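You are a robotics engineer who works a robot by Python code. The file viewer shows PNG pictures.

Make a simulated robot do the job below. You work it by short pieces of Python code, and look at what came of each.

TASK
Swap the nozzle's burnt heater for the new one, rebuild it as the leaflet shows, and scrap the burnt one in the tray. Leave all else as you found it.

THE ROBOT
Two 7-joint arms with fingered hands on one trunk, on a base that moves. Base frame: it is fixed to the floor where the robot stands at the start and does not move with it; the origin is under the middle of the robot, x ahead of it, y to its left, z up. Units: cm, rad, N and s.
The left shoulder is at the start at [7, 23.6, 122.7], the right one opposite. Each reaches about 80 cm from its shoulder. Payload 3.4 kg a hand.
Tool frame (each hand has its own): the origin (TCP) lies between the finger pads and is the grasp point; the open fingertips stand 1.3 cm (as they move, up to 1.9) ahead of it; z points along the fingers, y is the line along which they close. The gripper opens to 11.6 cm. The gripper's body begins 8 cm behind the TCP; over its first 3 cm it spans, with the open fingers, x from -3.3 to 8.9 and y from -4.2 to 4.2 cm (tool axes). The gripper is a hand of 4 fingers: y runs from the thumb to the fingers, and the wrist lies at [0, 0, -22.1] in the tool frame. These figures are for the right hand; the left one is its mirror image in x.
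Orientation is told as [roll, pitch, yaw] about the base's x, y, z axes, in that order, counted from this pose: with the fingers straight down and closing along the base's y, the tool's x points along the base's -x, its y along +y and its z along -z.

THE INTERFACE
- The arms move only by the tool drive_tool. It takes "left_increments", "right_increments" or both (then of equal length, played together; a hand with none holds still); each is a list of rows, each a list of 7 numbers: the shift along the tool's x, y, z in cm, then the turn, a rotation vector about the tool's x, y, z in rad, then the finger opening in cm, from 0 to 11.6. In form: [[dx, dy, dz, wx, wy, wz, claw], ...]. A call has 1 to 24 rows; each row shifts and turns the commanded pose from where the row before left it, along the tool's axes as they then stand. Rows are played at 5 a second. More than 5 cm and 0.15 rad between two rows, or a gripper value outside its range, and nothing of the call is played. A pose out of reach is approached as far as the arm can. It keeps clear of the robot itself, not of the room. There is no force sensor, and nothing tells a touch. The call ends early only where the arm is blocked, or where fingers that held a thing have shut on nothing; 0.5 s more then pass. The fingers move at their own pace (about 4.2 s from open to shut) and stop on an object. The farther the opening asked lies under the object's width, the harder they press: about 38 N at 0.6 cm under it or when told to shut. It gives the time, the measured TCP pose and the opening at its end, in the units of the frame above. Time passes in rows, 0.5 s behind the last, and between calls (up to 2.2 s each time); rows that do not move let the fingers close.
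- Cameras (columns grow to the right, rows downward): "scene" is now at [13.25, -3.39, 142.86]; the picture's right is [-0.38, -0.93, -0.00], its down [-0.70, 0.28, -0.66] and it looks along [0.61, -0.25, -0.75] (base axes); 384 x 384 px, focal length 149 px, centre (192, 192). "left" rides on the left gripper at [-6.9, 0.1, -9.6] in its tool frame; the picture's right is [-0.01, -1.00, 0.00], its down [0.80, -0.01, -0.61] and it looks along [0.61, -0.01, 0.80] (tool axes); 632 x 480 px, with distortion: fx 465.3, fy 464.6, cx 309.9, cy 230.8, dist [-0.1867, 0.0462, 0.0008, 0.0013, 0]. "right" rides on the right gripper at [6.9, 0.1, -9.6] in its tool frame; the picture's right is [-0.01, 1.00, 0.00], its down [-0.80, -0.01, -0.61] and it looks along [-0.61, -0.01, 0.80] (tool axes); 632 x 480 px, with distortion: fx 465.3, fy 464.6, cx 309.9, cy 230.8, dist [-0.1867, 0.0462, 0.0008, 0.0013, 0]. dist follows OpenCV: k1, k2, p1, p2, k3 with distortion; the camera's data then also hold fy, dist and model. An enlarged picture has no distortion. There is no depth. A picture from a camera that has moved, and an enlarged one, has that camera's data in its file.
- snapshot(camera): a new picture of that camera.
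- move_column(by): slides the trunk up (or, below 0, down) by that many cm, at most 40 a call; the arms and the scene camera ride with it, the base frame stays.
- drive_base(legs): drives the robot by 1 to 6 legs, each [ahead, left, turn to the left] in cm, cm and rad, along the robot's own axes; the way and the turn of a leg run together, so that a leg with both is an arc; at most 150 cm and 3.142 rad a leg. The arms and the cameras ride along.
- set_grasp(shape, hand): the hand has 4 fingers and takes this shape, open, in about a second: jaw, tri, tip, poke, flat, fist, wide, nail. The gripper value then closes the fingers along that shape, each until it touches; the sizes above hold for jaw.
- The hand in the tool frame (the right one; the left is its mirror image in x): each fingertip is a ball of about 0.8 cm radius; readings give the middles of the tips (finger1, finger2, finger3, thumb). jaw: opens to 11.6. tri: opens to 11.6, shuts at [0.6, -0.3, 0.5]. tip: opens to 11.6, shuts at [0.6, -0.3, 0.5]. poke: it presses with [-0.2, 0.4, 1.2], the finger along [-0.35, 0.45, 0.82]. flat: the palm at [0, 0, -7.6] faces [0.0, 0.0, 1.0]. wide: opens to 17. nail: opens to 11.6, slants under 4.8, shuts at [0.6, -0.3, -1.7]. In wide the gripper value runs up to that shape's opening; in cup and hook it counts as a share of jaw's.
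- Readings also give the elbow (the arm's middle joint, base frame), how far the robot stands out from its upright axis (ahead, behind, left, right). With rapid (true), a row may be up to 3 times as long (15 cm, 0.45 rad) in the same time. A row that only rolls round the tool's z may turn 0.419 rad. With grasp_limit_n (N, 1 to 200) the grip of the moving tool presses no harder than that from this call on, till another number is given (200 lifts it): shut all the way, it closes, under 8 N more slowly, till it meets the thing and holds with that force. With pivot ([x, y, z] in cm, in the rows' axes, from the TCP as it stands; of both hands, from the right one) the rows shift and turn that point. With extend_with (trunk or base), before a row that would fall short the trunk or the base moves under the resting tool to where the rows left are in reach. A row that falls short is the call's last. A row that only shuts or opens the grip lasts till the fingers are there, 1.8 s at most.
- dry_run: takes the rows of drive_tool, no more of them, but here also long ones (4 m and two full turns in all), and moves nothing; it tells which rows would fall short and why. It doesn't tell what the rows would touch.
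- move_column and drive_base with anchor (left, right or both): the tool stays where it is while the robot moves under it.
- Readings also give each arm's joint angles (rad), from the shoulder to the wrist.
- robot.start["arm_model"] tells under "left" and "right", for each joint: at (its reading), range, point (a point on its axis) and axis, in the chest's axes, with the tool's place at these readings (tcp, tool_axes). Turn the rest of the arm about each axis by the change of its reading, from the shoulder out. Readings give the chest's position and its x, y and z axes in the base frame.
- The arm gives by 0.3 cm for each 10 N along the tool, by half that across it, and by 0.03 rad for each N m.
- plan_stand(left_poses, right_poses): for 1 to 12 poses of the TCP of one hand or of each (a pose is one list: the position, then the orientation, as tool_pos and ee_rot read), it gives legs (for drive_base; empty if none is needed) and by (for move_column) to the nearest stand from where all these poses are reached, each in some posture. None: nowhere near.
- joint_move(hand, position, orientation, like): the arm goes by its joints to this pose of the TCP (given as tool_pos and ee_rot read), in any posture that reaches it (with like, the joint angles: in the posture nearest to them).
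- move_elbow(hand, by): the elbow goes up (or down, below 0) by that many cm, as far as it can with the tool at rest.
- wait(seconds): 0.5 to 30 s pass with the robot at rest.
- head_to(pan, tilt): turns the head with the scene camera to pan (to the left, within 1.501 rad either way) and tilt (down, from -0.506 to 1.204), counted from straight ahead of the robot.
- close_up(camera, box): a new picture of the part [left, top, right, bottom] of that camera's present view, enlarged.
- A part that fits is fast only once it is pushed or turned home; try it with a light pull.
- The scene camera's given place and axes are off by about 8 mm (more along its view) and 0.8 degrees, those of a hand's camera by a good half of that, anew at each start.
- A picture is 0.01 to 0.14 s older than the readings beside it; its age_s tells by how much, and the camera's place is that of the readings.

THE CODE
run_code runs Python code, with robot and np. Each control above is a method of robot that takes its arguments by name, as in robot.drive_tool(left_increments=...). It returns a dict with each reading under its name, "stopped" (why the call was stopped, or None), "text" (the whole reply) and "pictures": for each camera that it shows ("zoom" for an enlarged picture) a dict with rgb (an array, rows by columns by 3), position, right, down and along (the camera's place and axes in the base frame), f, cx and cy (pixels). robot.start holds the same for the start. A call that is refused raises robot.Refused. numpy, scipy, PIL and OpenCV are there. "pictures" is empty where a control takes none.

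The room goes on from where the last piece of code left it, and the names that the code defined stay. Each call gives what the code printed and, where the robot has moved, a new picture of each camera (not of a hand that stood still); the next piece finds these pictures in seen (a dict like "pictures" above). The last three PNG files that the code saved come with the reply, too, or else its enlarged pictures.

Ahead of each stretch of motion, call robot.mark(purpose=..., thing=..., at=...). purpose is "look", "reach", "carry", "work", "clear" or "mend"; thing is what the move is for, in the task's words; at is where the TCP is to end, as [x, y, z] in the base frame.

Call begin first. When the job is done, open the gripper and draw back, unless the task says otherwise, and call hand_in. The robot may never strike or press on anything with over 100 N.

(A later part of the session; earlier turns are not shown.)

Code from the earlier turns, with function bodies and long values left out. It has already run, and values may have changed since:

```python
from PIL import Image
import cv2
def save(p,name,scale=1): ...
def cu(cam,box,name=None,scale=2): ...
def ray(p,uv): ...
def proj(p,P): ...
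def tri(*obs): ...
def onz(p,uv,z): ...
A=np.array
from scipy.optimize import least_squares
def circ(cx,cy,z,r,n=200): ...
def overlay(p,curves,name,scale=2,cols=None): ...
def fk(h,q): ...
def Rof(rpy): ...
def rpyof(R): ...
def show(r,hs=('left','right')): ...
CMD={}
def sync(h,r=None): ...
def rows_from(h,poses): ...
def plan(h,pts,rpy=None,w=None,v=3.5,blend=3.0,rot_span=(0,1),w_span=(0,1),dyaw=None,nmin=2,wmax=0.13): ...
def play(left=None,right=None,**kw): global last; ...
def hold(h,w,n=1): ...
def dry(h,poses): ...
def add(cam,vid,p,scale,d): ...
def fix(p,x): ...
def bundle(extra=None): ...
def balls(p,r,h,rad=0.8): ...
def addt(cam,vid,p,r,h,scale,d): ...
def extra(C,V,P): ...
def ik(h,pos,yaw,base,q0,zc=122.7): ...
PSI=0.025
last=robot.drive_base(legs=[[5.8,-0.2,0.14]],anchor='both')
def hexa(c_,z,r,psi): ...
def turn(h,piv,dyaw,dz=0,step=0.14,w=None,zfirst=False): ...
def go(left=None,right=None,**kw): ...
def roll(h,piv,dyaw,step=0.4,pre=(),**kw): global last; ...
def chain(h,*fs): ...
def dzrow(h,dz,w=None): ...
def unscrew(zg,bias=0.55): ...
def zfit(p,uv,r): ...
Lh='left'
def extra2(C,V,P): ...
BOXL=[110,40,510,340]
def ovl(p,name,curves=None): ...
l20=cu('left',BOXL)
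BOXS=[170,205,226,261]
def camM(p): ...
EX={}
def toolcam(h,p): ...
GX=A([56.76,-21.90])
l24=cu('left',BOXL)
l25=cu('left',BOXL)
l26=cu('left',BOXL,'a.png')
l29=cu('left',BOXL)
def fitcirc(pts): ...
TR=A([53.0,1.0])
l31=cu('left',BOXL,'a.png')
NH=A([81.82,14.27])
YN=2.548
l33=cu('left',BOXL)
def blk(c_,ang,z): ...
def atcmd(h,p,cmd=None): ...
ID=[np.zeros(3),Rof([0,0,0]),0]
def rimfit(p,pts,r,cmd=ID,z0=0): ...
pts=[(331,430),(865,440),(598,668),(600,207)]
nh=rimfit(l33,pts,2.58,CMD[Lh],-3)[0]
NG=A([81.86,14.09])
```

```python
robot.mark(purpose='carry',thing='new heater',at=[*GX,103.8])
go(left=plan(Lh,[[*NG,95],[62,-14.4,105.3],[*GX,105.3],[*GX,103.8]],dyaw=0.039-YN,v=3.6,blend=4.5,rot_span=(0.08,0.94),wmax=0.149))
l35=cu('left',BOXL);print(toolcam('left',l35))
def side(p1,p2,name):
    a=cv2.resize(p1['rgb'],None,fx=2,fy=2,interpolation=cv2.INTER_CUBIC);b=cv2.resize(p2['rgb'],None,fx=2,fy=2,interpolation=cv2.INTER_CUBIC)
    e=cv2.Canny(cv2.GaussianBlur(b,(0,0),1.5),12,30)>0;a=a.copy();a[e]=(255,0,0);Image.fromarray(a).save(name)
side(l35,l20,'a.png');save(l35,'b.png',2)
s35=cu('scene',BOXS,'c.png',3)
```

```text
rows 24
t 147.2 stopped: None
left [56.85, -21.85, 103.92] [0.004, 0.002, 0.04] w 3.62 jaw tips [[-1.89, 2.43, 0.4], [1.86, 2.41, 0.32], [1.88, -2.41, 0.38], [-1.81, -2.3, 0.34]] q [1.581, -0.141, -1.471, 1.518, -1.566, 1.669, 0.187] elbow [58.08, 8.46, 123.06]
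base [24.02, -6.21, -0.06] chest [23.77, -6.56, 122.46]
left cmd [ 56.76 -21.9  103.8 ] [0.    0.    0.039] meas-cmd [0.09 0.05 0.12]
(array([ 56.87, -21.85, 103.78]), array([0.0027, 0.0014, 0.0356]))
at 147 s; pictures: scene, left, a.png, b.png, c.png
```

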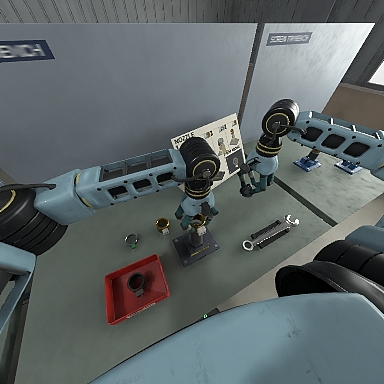

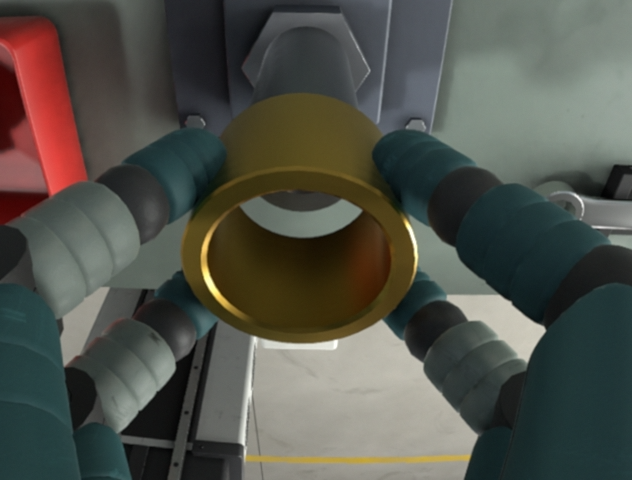

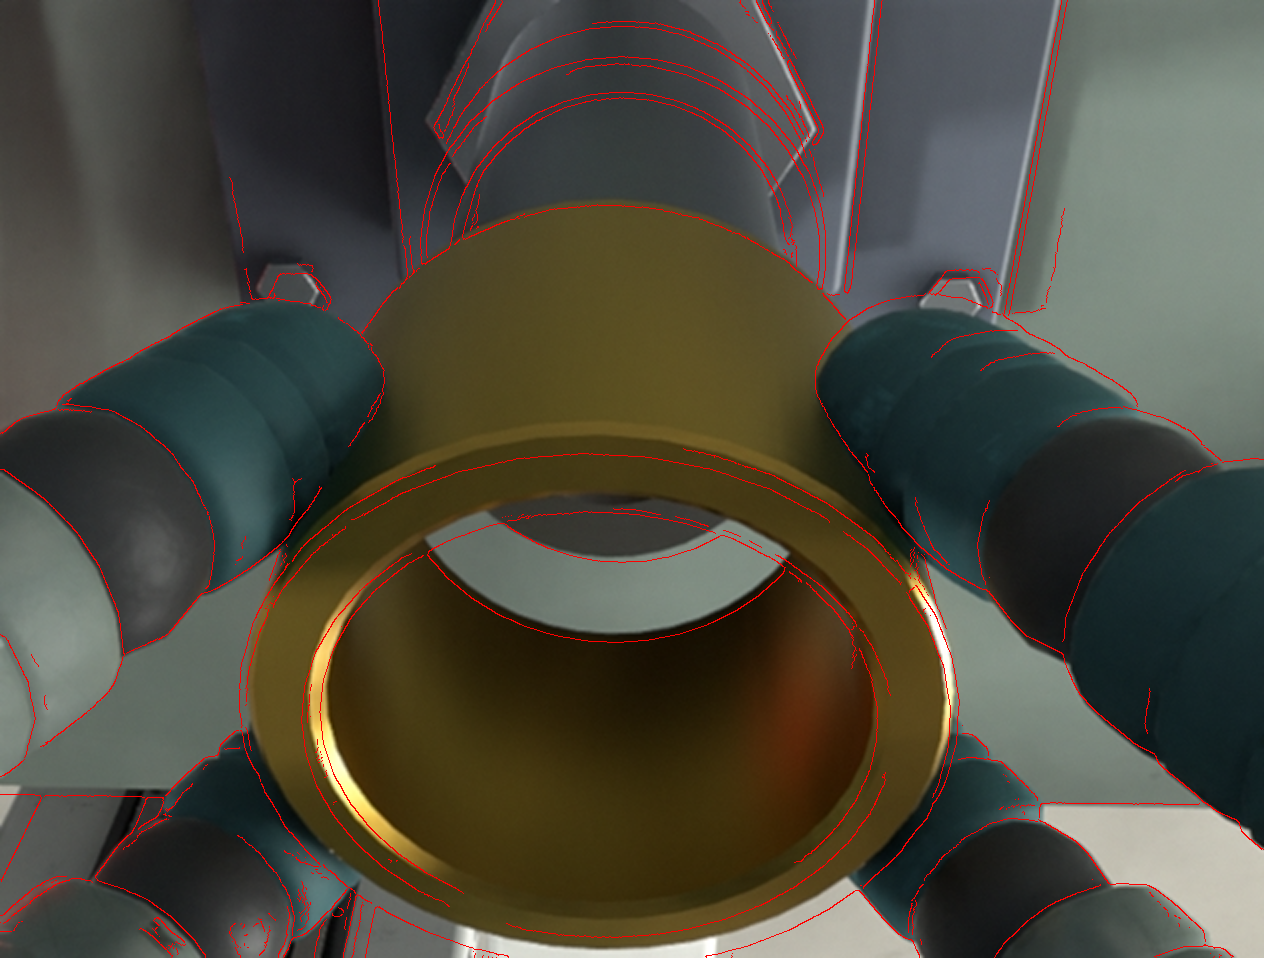

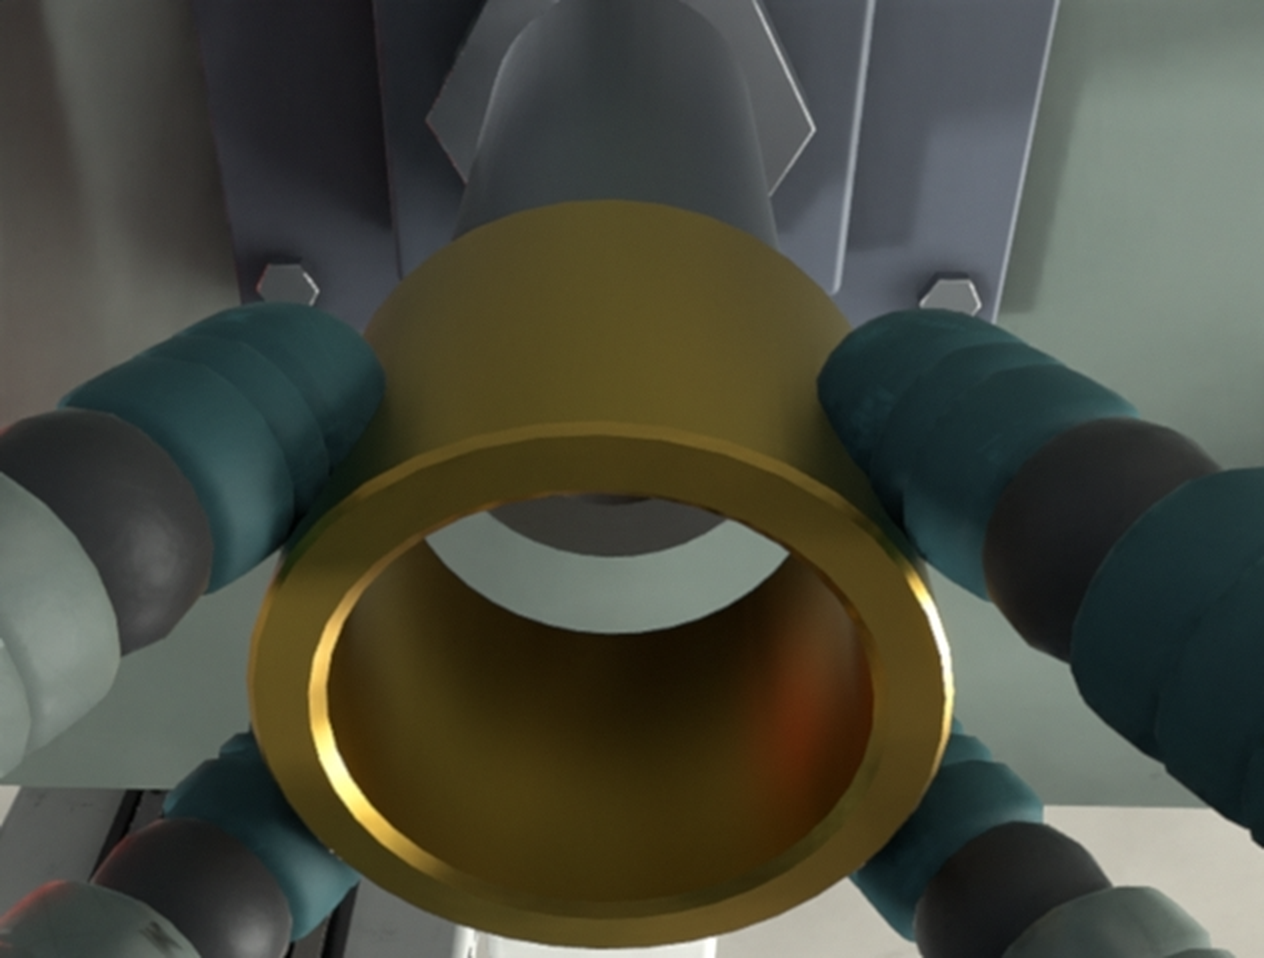

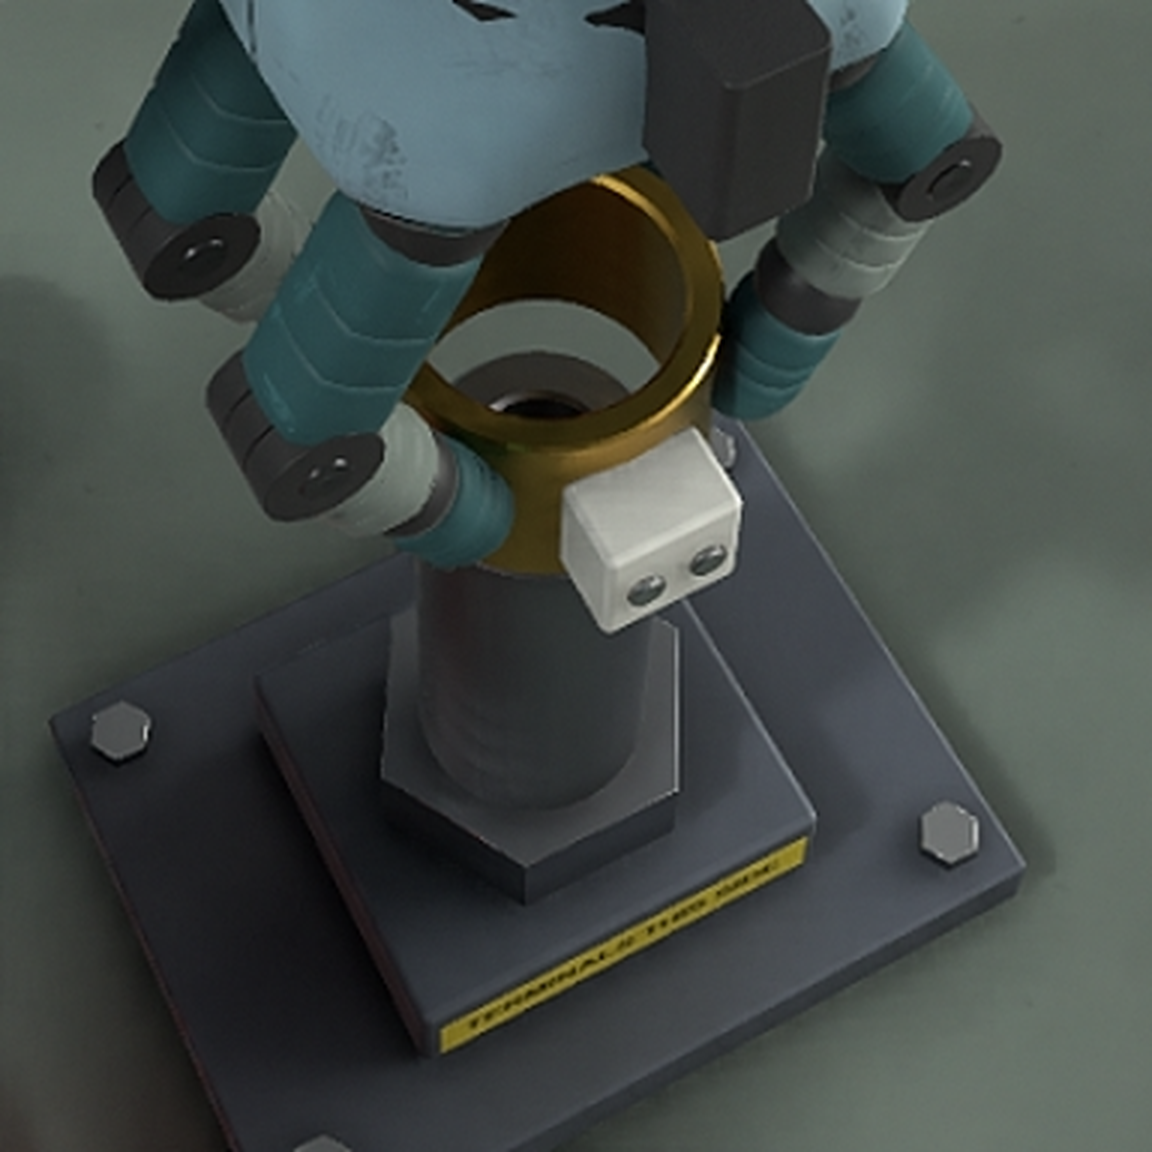

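```python
GX=A([56.76,-21.88])
robot.mark(purpose='carry',thing='new heater',at=[*GX,93.85])
go(left=plan(Lh,[[*GX,102.0]],v=0.6))
if last['left_tool_pos'][2]-102.0<0.35:
    go(left=plan(Lh,[[*GX,93.8]],v=1.3))
l36=cu('left',BOXL);print(toolcam('left',l36));side(l36,l29,'a.png')
cu('scene',BOXS,'c.png',3);
```

```text
rows 5
t 148.9 stopped: None
left [56.73, -21.84, 102.0] [0.004, 0.004, 0.04] w 3.62 jaw tips [[-1.89, 2.43, 0.4], [1.86, 2.41, 0.32], [1.88, -2.41, 0.38], [-1.81, -2.3, 0.34]] q [1.555, -0.136, -1.504, 1.525, -1.588, 1.639, 0.187] elbow [57.85, 8.92, 122.37]
base [24.02, -6.21, -0.06] chest [23.77, -6.56, 122.46]
left cmd [ 56.76 -21.88 102.  ] [0.    0.    0.039] meas-cmd [-0.03  0.04  0.  ]
rows 9
t 151.3 stopped: None
left [56.8, -21.89, 93.89] [0.004, 0.004, 0.04] w 3.63 jaw tips [[-1.86, 2.28, 0.29], [1.86, 2.41, 0.32], [1.88, -2.41, 0.38], [-1.81, -2.3, 0.34]] q [1.435, -0.138, -1.653, 1.499, -1.698, 1.499, 0.175] elbow [58.12, 8.62, 118.53]
base [24.02, -6.21, -0.06] chest [23.75, -6.55, 122.58]
left cmd [ 56.76 -21.88  93.8 ] [0.    0.    0.039] meas-cmd [ 0.04 -0.01  0.09]
(array([ 56.78, -21.84,  93.93]), array([0.0059, 0.0023, 0.0373]))
at 151 s; pictures: scene, left, a.png, c.png
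```

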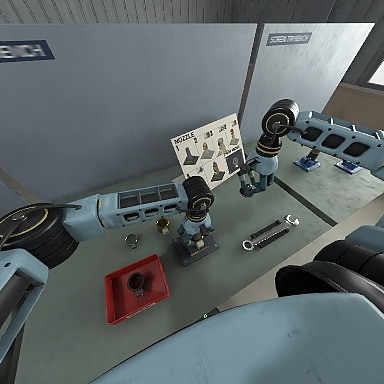

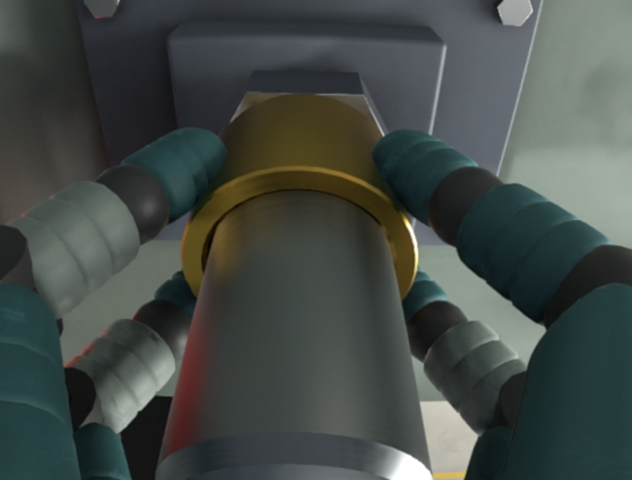

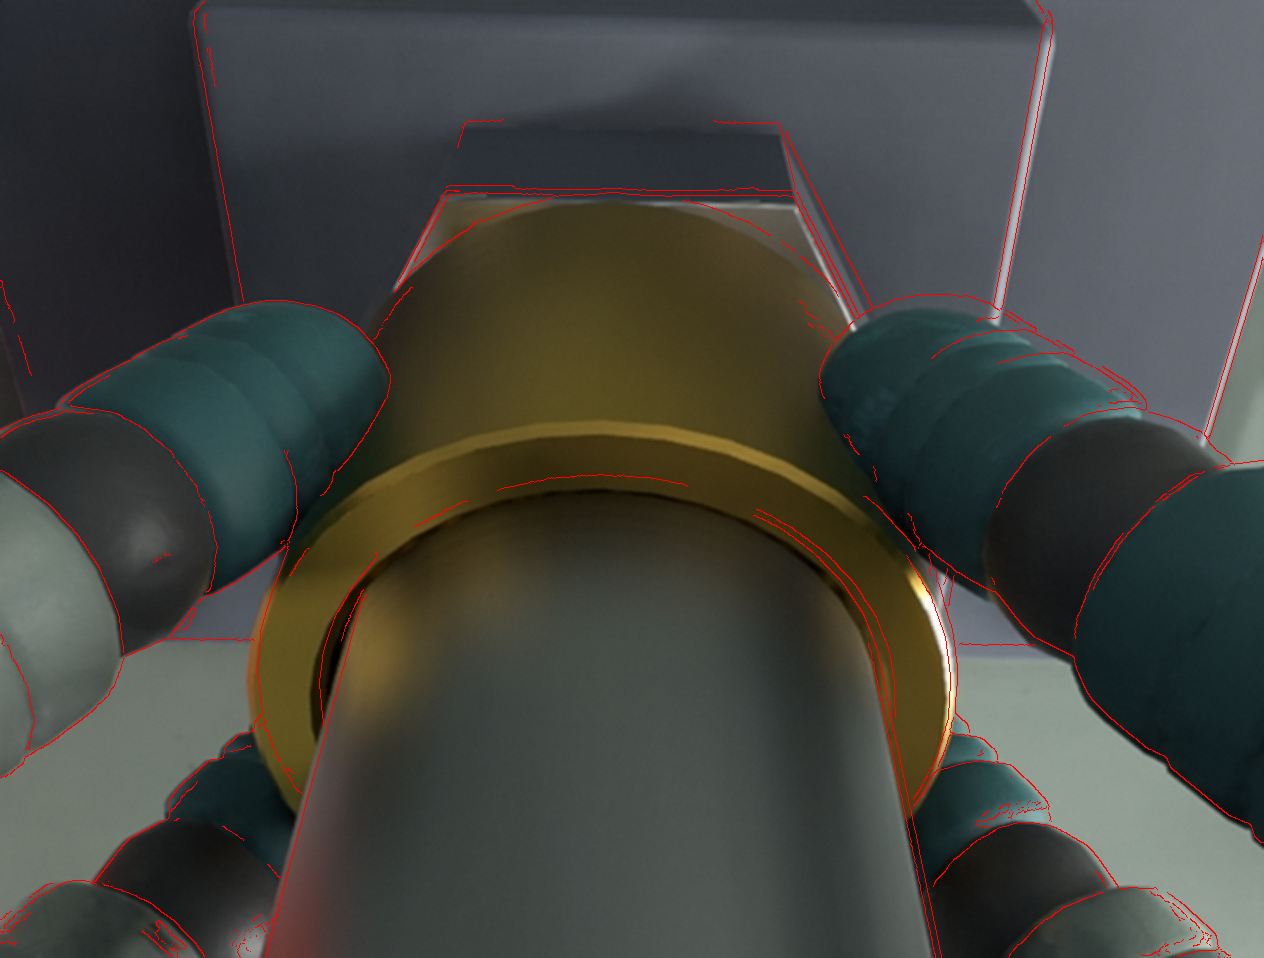

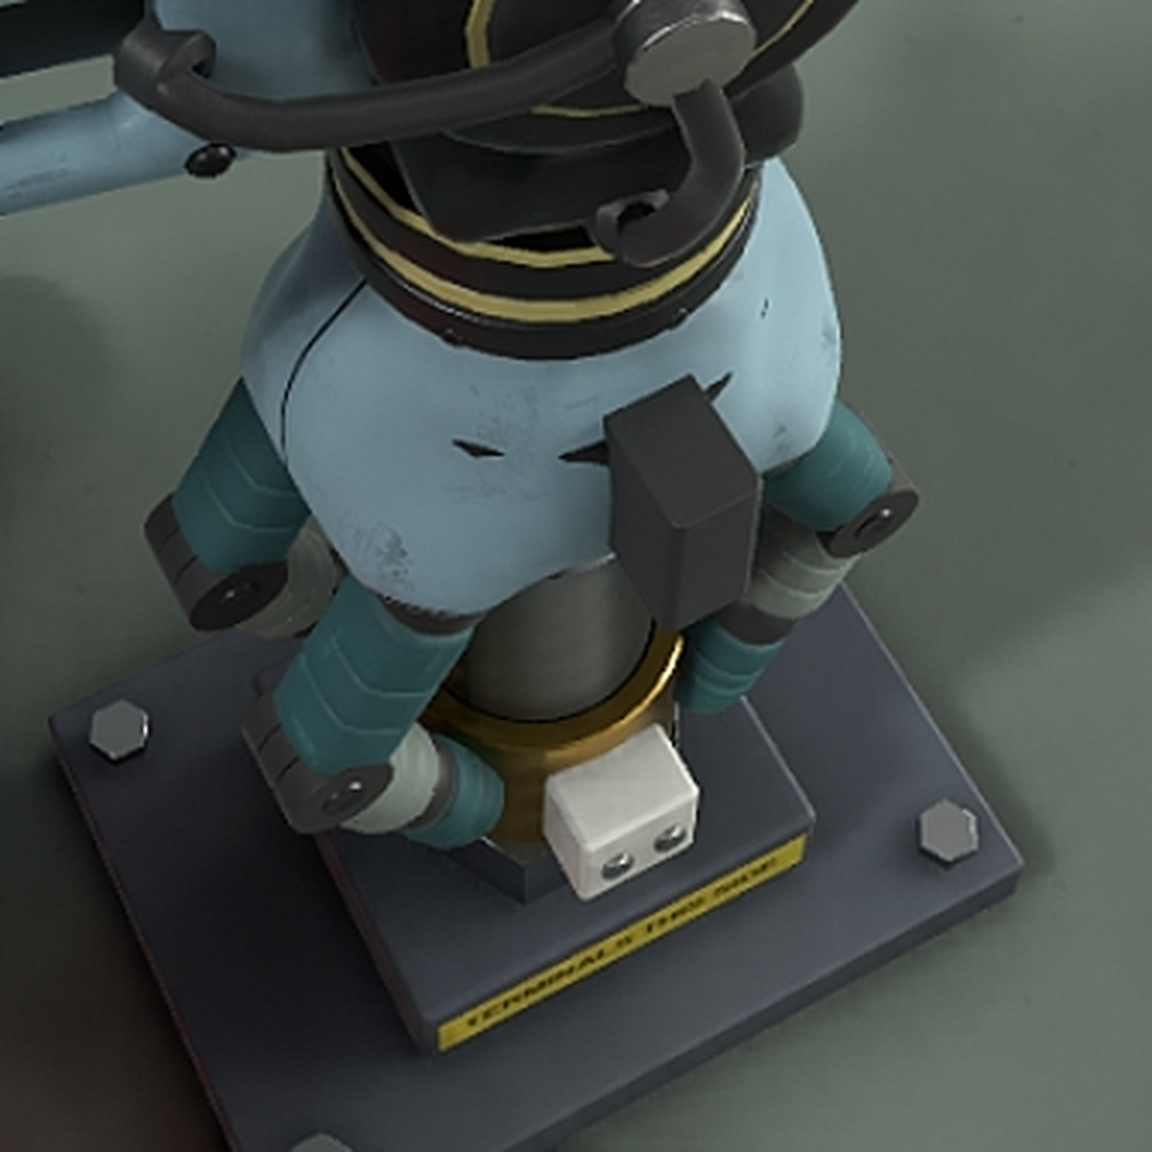

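```python
robot.mark(purpose='clear',thing='new heater',at=[*GX,93.85])
go(left=hold(Lh,5.7))
RG=A([69.56,0.08])
robot.mark(purpose='reach',thing='ring with the green tab',at=[*RG,87.32])
go(left=plan(Lh,[[*GX,104.6],[60.5,-15.5,104.6],[*RG,94],[*RG,87.32]],rpy=[0,0,PSI],rot_span=(0.4,0.8),v=3.2,blend=4,nmin=20))
l37=cu('left',BOXL);print(toolcam('left',l37));side(l37,l26,'a.png')
s37=cu('scene',BOXS,'c.png',3);
```

```text
rows 1
t 152.6 stopped: None
left [56.8, -21.63, 93.85] [0.004, 0.004, 0.04] w 5.74 jaw tips [[-1.9, 3.58, 0.5], [1.92, 3.71, 0.4], [1.93, -3.6, 0.55], [-1.88, -3.68, 0.39]] q [1.433, -0.136, -1.655, 1.503, -1.702, 1.497, 0.176] elbow [57.88, 8.58, 118.8]
base [24.02, -6.21, -0.06] chest [23.79, -6.53, 122.57]
left cmd [ 56.76 -21.88  93.8 ] [0.    0.    0.039] meas-cmd [0.04 0.25 0.05]
rows 20
t 157.0 stopped: None
left [69.65, 0.19, 87.39] [0.0, 0.005, 0.031] w 5.74 jaw tips [[-1.9, 3.58, 0.5], [1.95, 3.71, 0.49], [1.84, -3.63, 0.34], [-1.88, -3.68, 0.39]] q [1.318, 0.546, -1.658, 1.674, -1.81, 1.381, -0.323] elbow [56.44, 27.09, 115.9]
base [24.02, -6.21, -0.06] chest [23.85, -6.53, 122.64]
left cmd [6.956e+01 8.000e-02 8.732e+01] [0.    0.    0.025] meas-cmd [0.09 0.11 0.07]
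(array([69.47,  0.22, 87.35]), array([0.0031, 0.0053, 0.0276]))
at 157 s; pictures: scene, left, a.png, c.png
```

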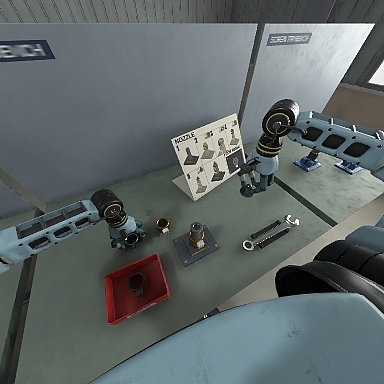

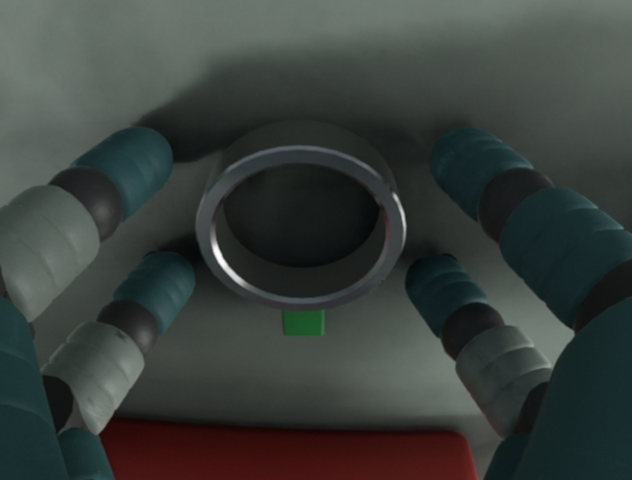

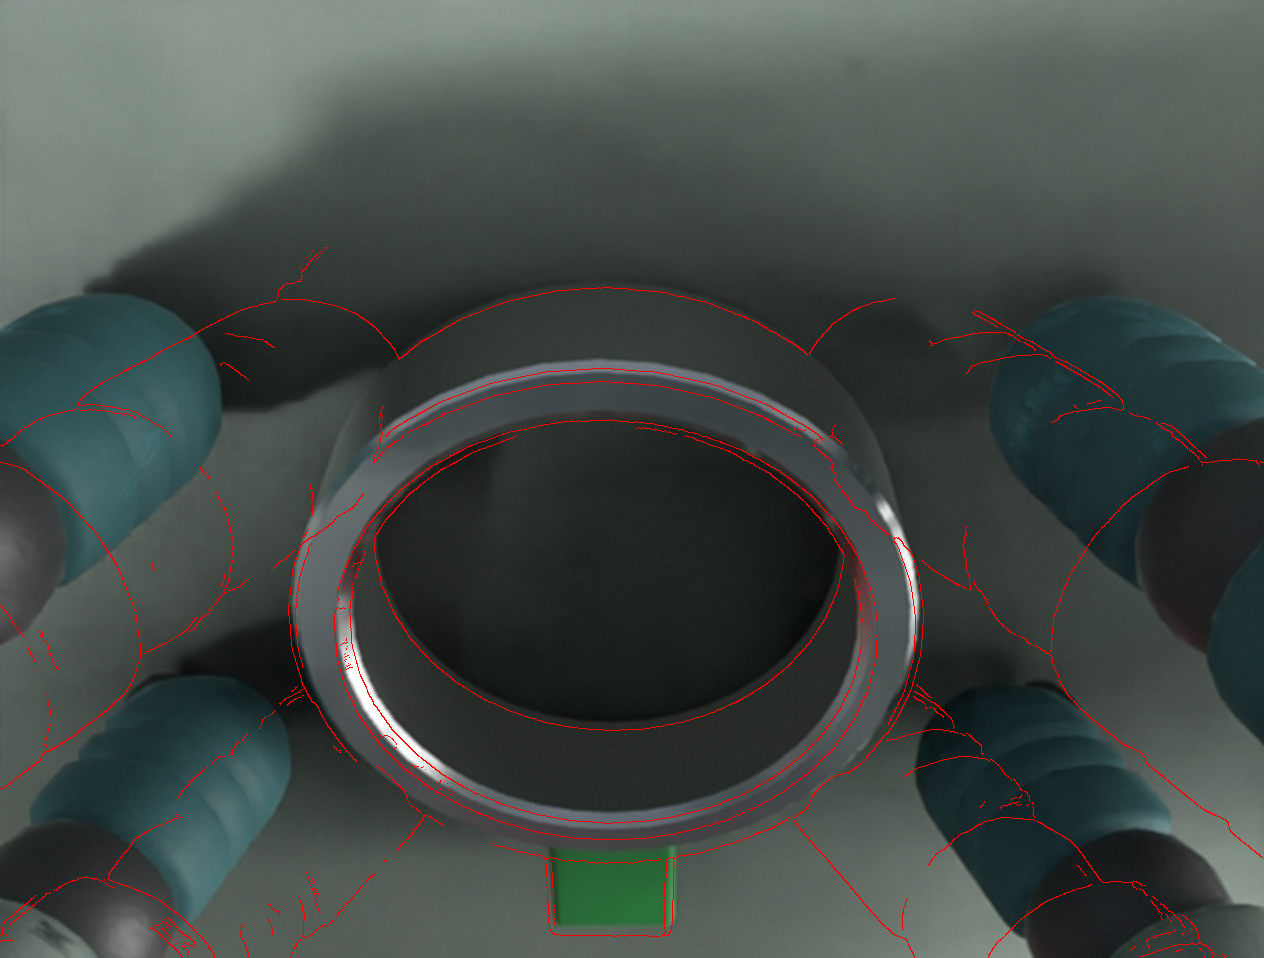

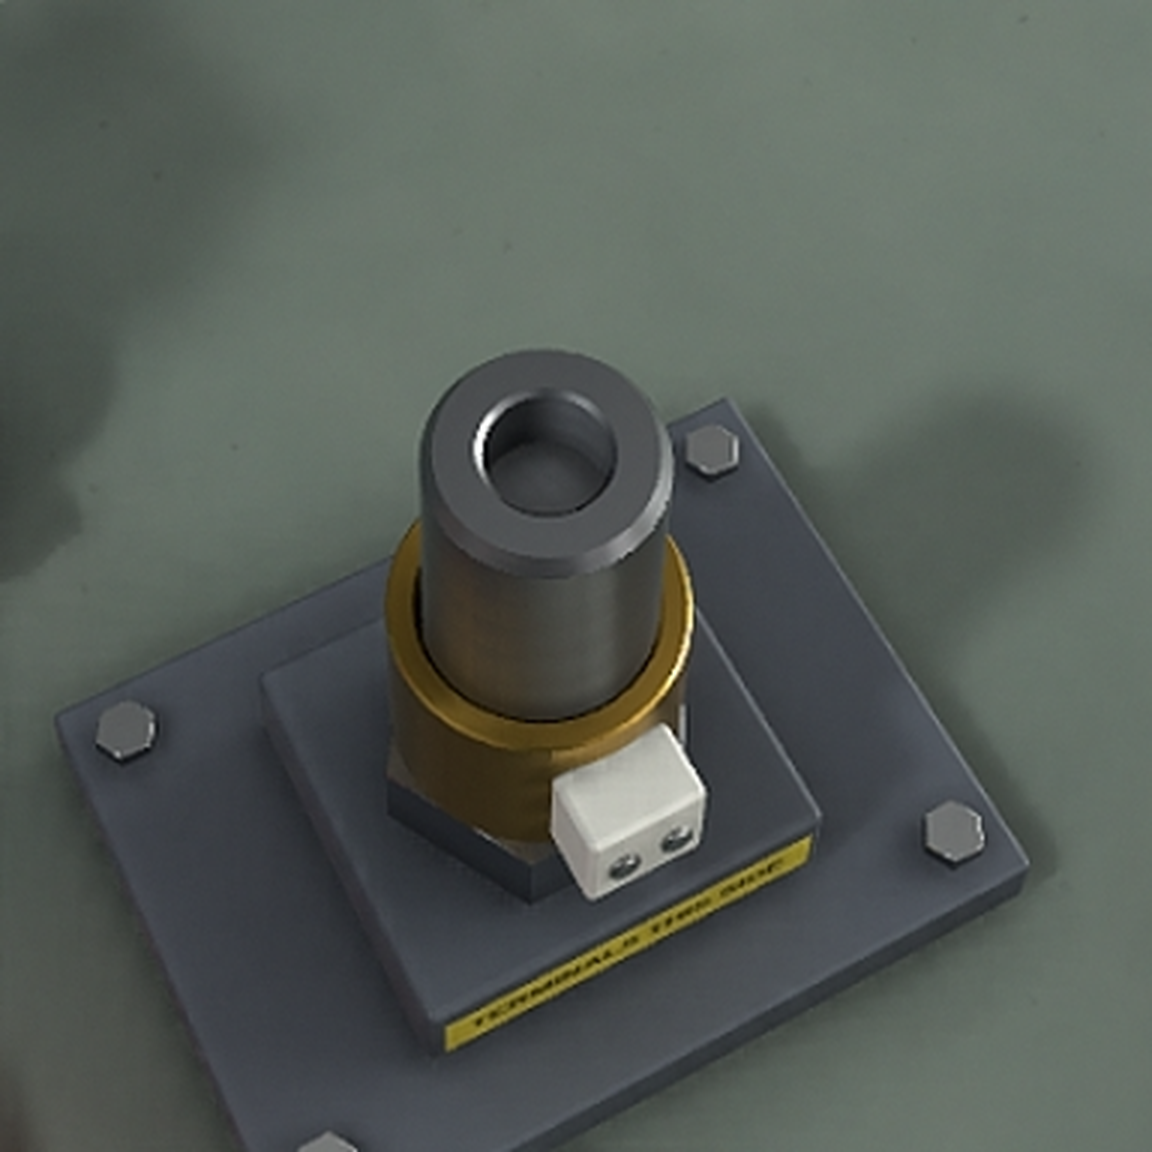

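```python
robot.mark(purpose='carry',thing='ring with the green tab',at=[*GX,102.4])
go(left=hold(Lh,2.9,2),grasp_limit_n=15)
l38=cu('left',BOXL);side(l38,l26,'a.png')
go(left=plan(Lh,[[*RG,94],[60.5,-15.5,103.8],[*GX,103.8],[*GX,102.4]],v=2.8,blend=4,nmin=18))
l39=cu('left',BOXL);print(toolcam('left',l39));side(l39,l25,'b.png')
s39=cu('scene',BOXS,'c.png',3);
```

```text
rows 2
t 158.6 stopped: None
left [69.6, 0.2, 87.33] [0.0, 0.005, 0.031] w 3.48 jaw tips [[-1.95, 2.29, 0.43], [1.93, 2.25, 0.44], [1.87, -2.31, 0.43], [-1.9, -2.34, 0.29]] q [1.316, 0.548, -1.658, 1.676, -1.812, 1.379, -0.321] elbow [56.44, 27.09, 115.9]
base [24.02, -6.21, -0.06] chest [23.85, -6.53, 122.63]
left cmd [6.956e+01 8.000e-02 8.732e+01] [0.    0.    0.025] meas-cmd [0.04 0.12 0.01]
rows 18
t 162.9 stopped: None
left [56.78, -21.78, 102.61] [0.0, 0.006, 0.03] w 3.4 jaw tips [[-1.95, 2.29, 0.43], [1.93, 2.25, 0.44], [1.87, -2.31, 0.43], [-1.9, -2.34, 0.29]] q [1.557, -0.134, -1.492, 1.525, -1.587, 1.648, 0.176] elbow [57.89, 8.6, 122.57]
base [24.02, -6.21, -0.06] chest [23.85, -6.63, 122.64]
left cmd [ 56.76 -21.88 102.4 ] [0.    0.    0.025] meas-cmd [0.02 0.1  0.21]
(array([ 56.79, -21.72, 102.51]), array([0.0012, 0.0027, 0.0269]))
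at 163 s; pictures: scene, left, a.png, b.png, c.png
```

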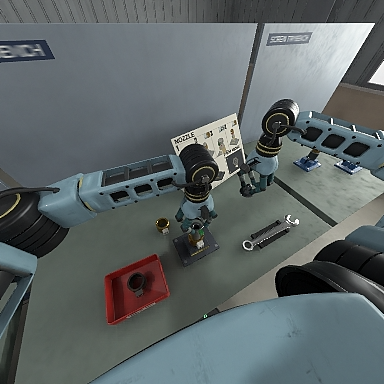

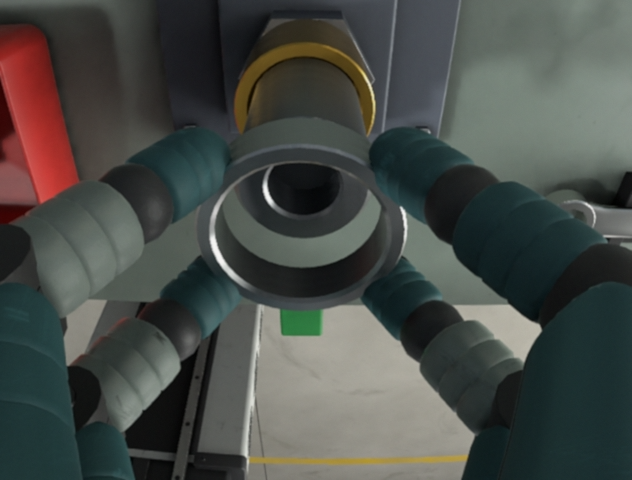

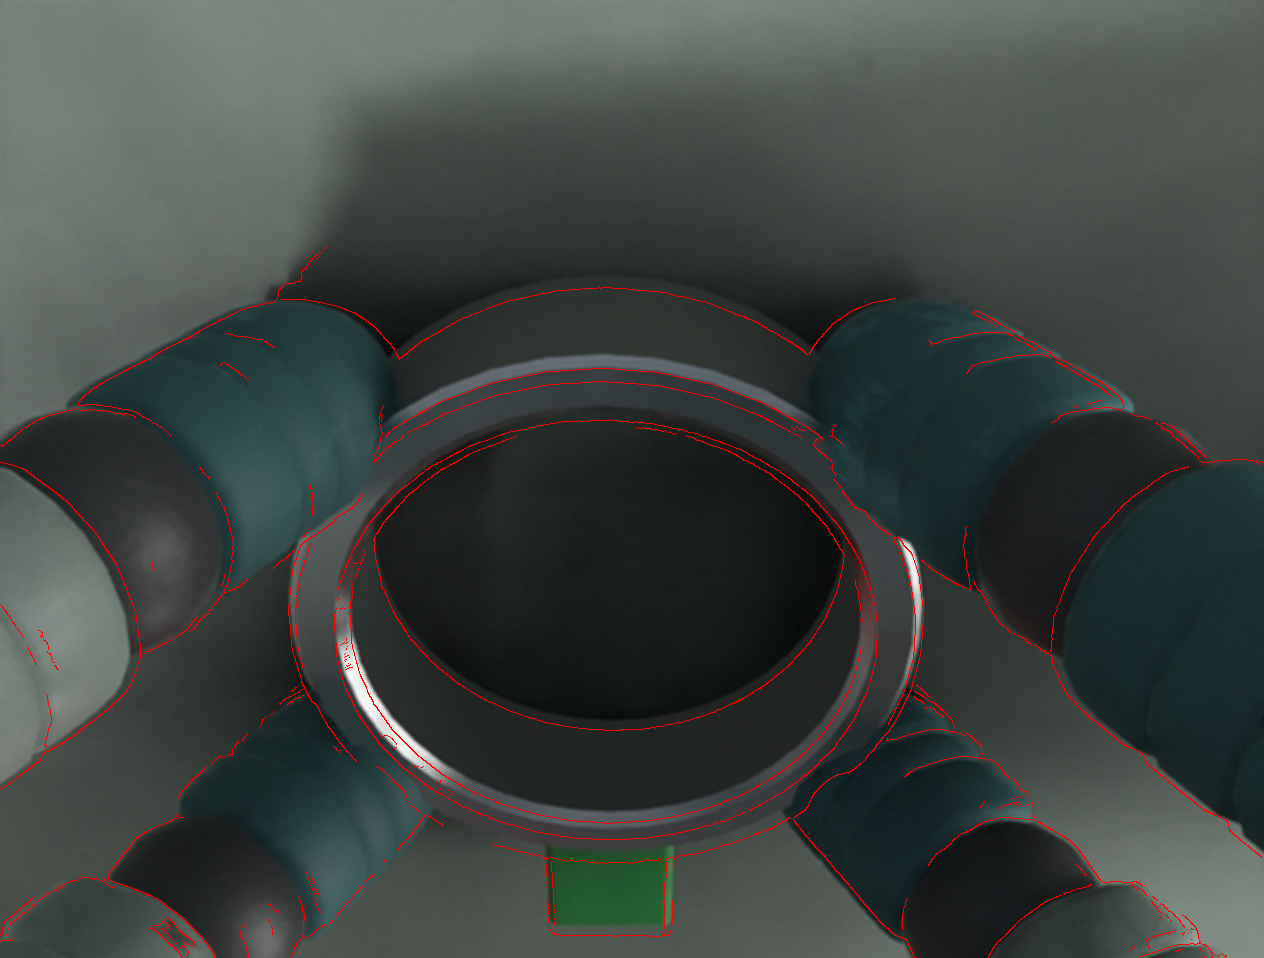

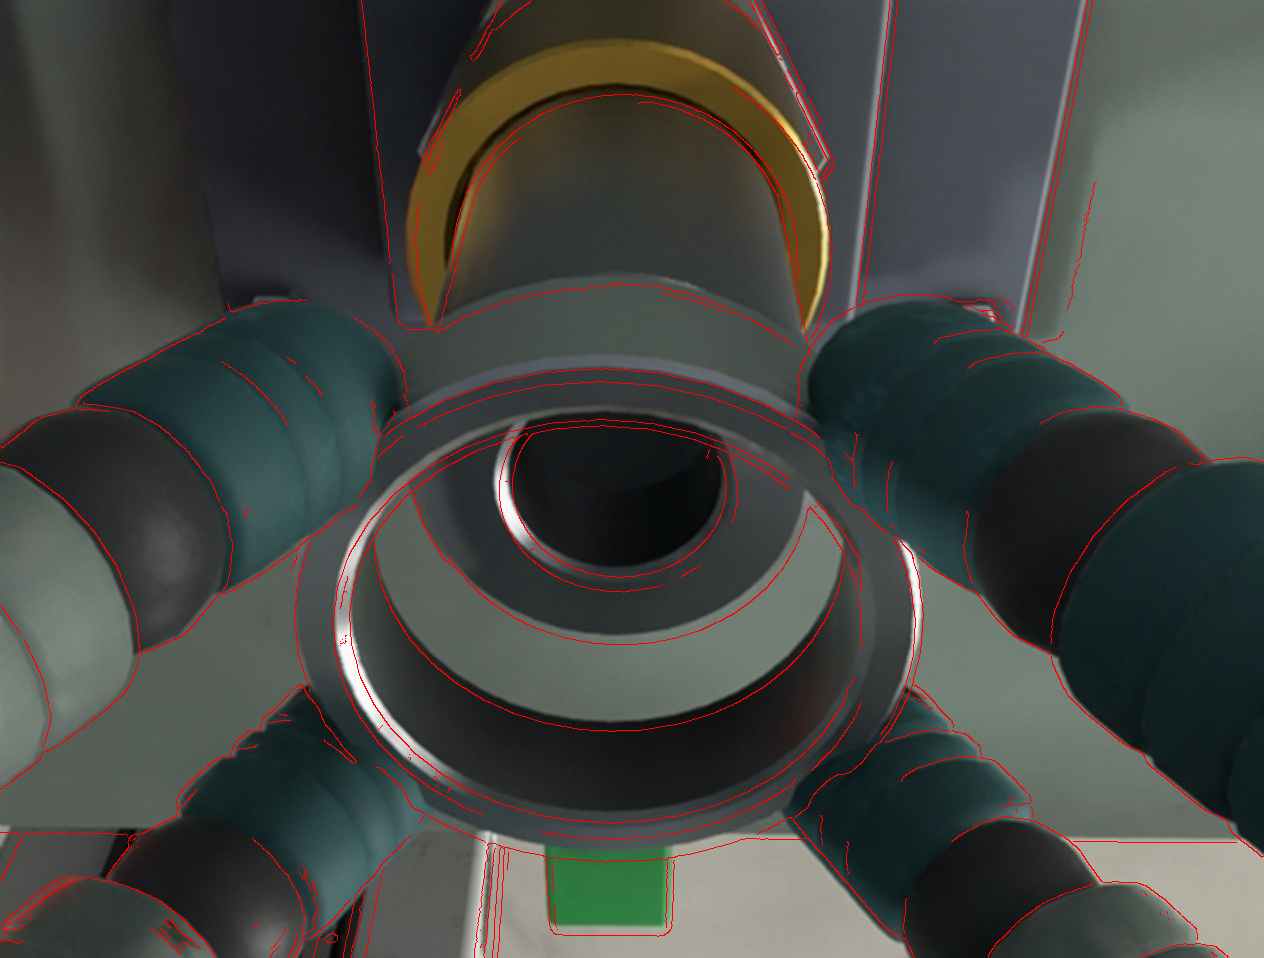

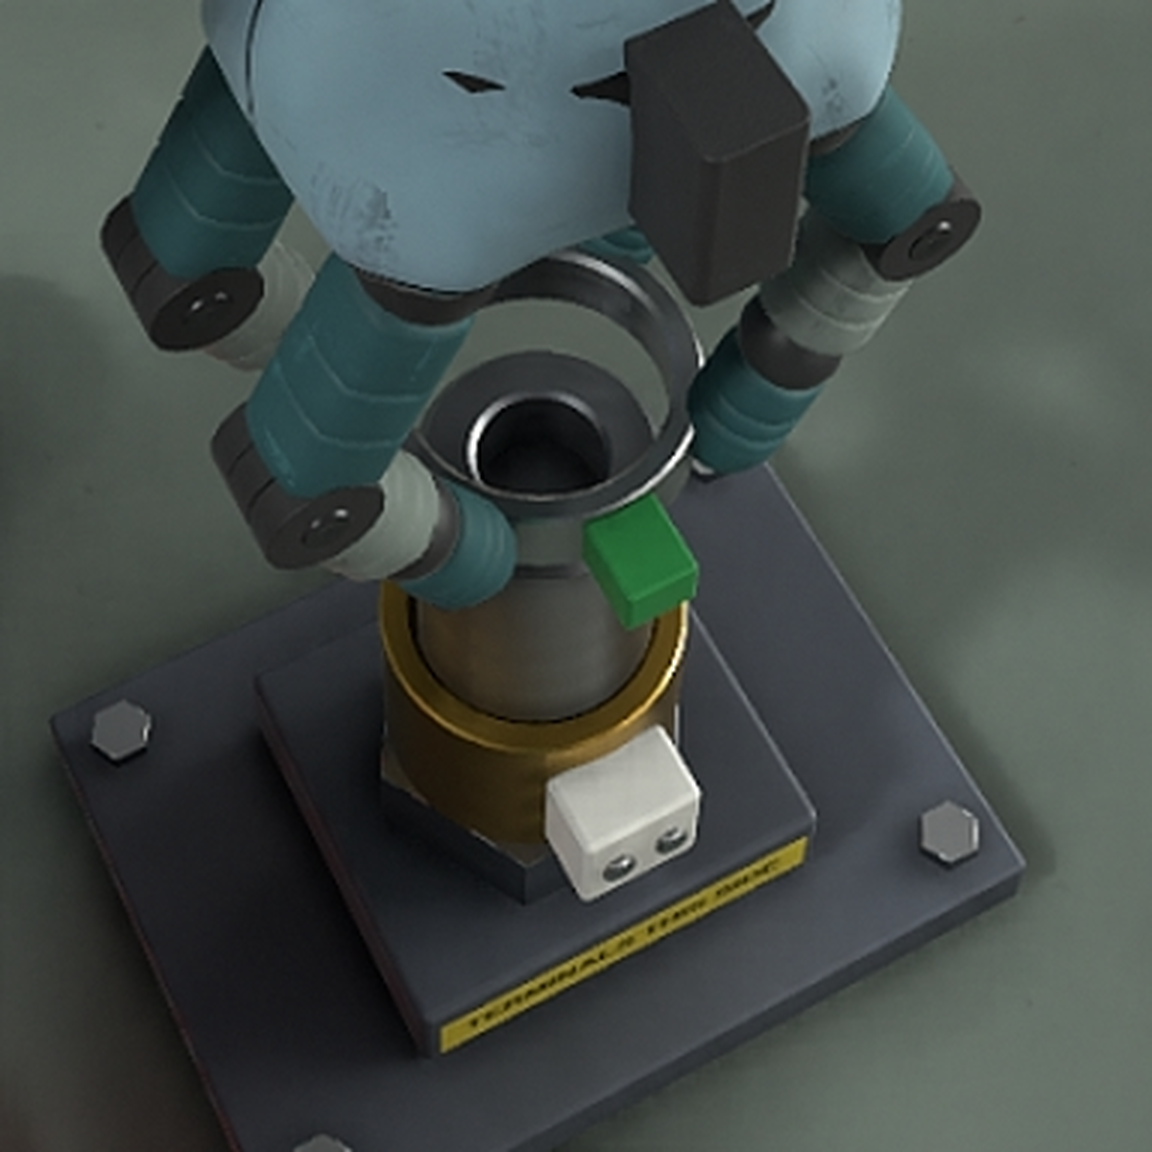

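```python
robot.mark(purpose='carry',thing='ring with the green tab',at=[*GX,96.15])
go(left=plan(Lh,[[56.74,-21.89,96.12]],v=0.8))
l40=cu('left',BOXL);print(toolcam('left',l40));side(l40,l24,'b.png')
s40=cu('scene',BOXS,'c.png',3);
```

```text
rows 11
t 165.7 stopped: None
left [56.84, -22.01, 96.31] [0.001, 0.005, 0.032] w 3.4 jaw tips [[-1.95, 2.29, 0.43], [1.93, 2.25, 0.44], [1.87, -2.31, 0.43], [-1.9, -2.34, 0.29]] q [1.464, -0.133, -1.606, 1.517, -1.67, 1.541, 0.169] elbow [58.11, 9.3, 119.75]
base [24.02, -6.21, -0.06] chest [23.74, -6.56, 122.57]
left cmd [ 56.74 -21.89  96.12] [0.    0.    0.025] meas-cmd [ 0.1  -0.12  0.19]
(array([ 56.82, -21.71,  96.25]), array([-0.0004,  0.0034,  0.0269]))
at 166 s; pictures: scene, left, b.png, c.png
```

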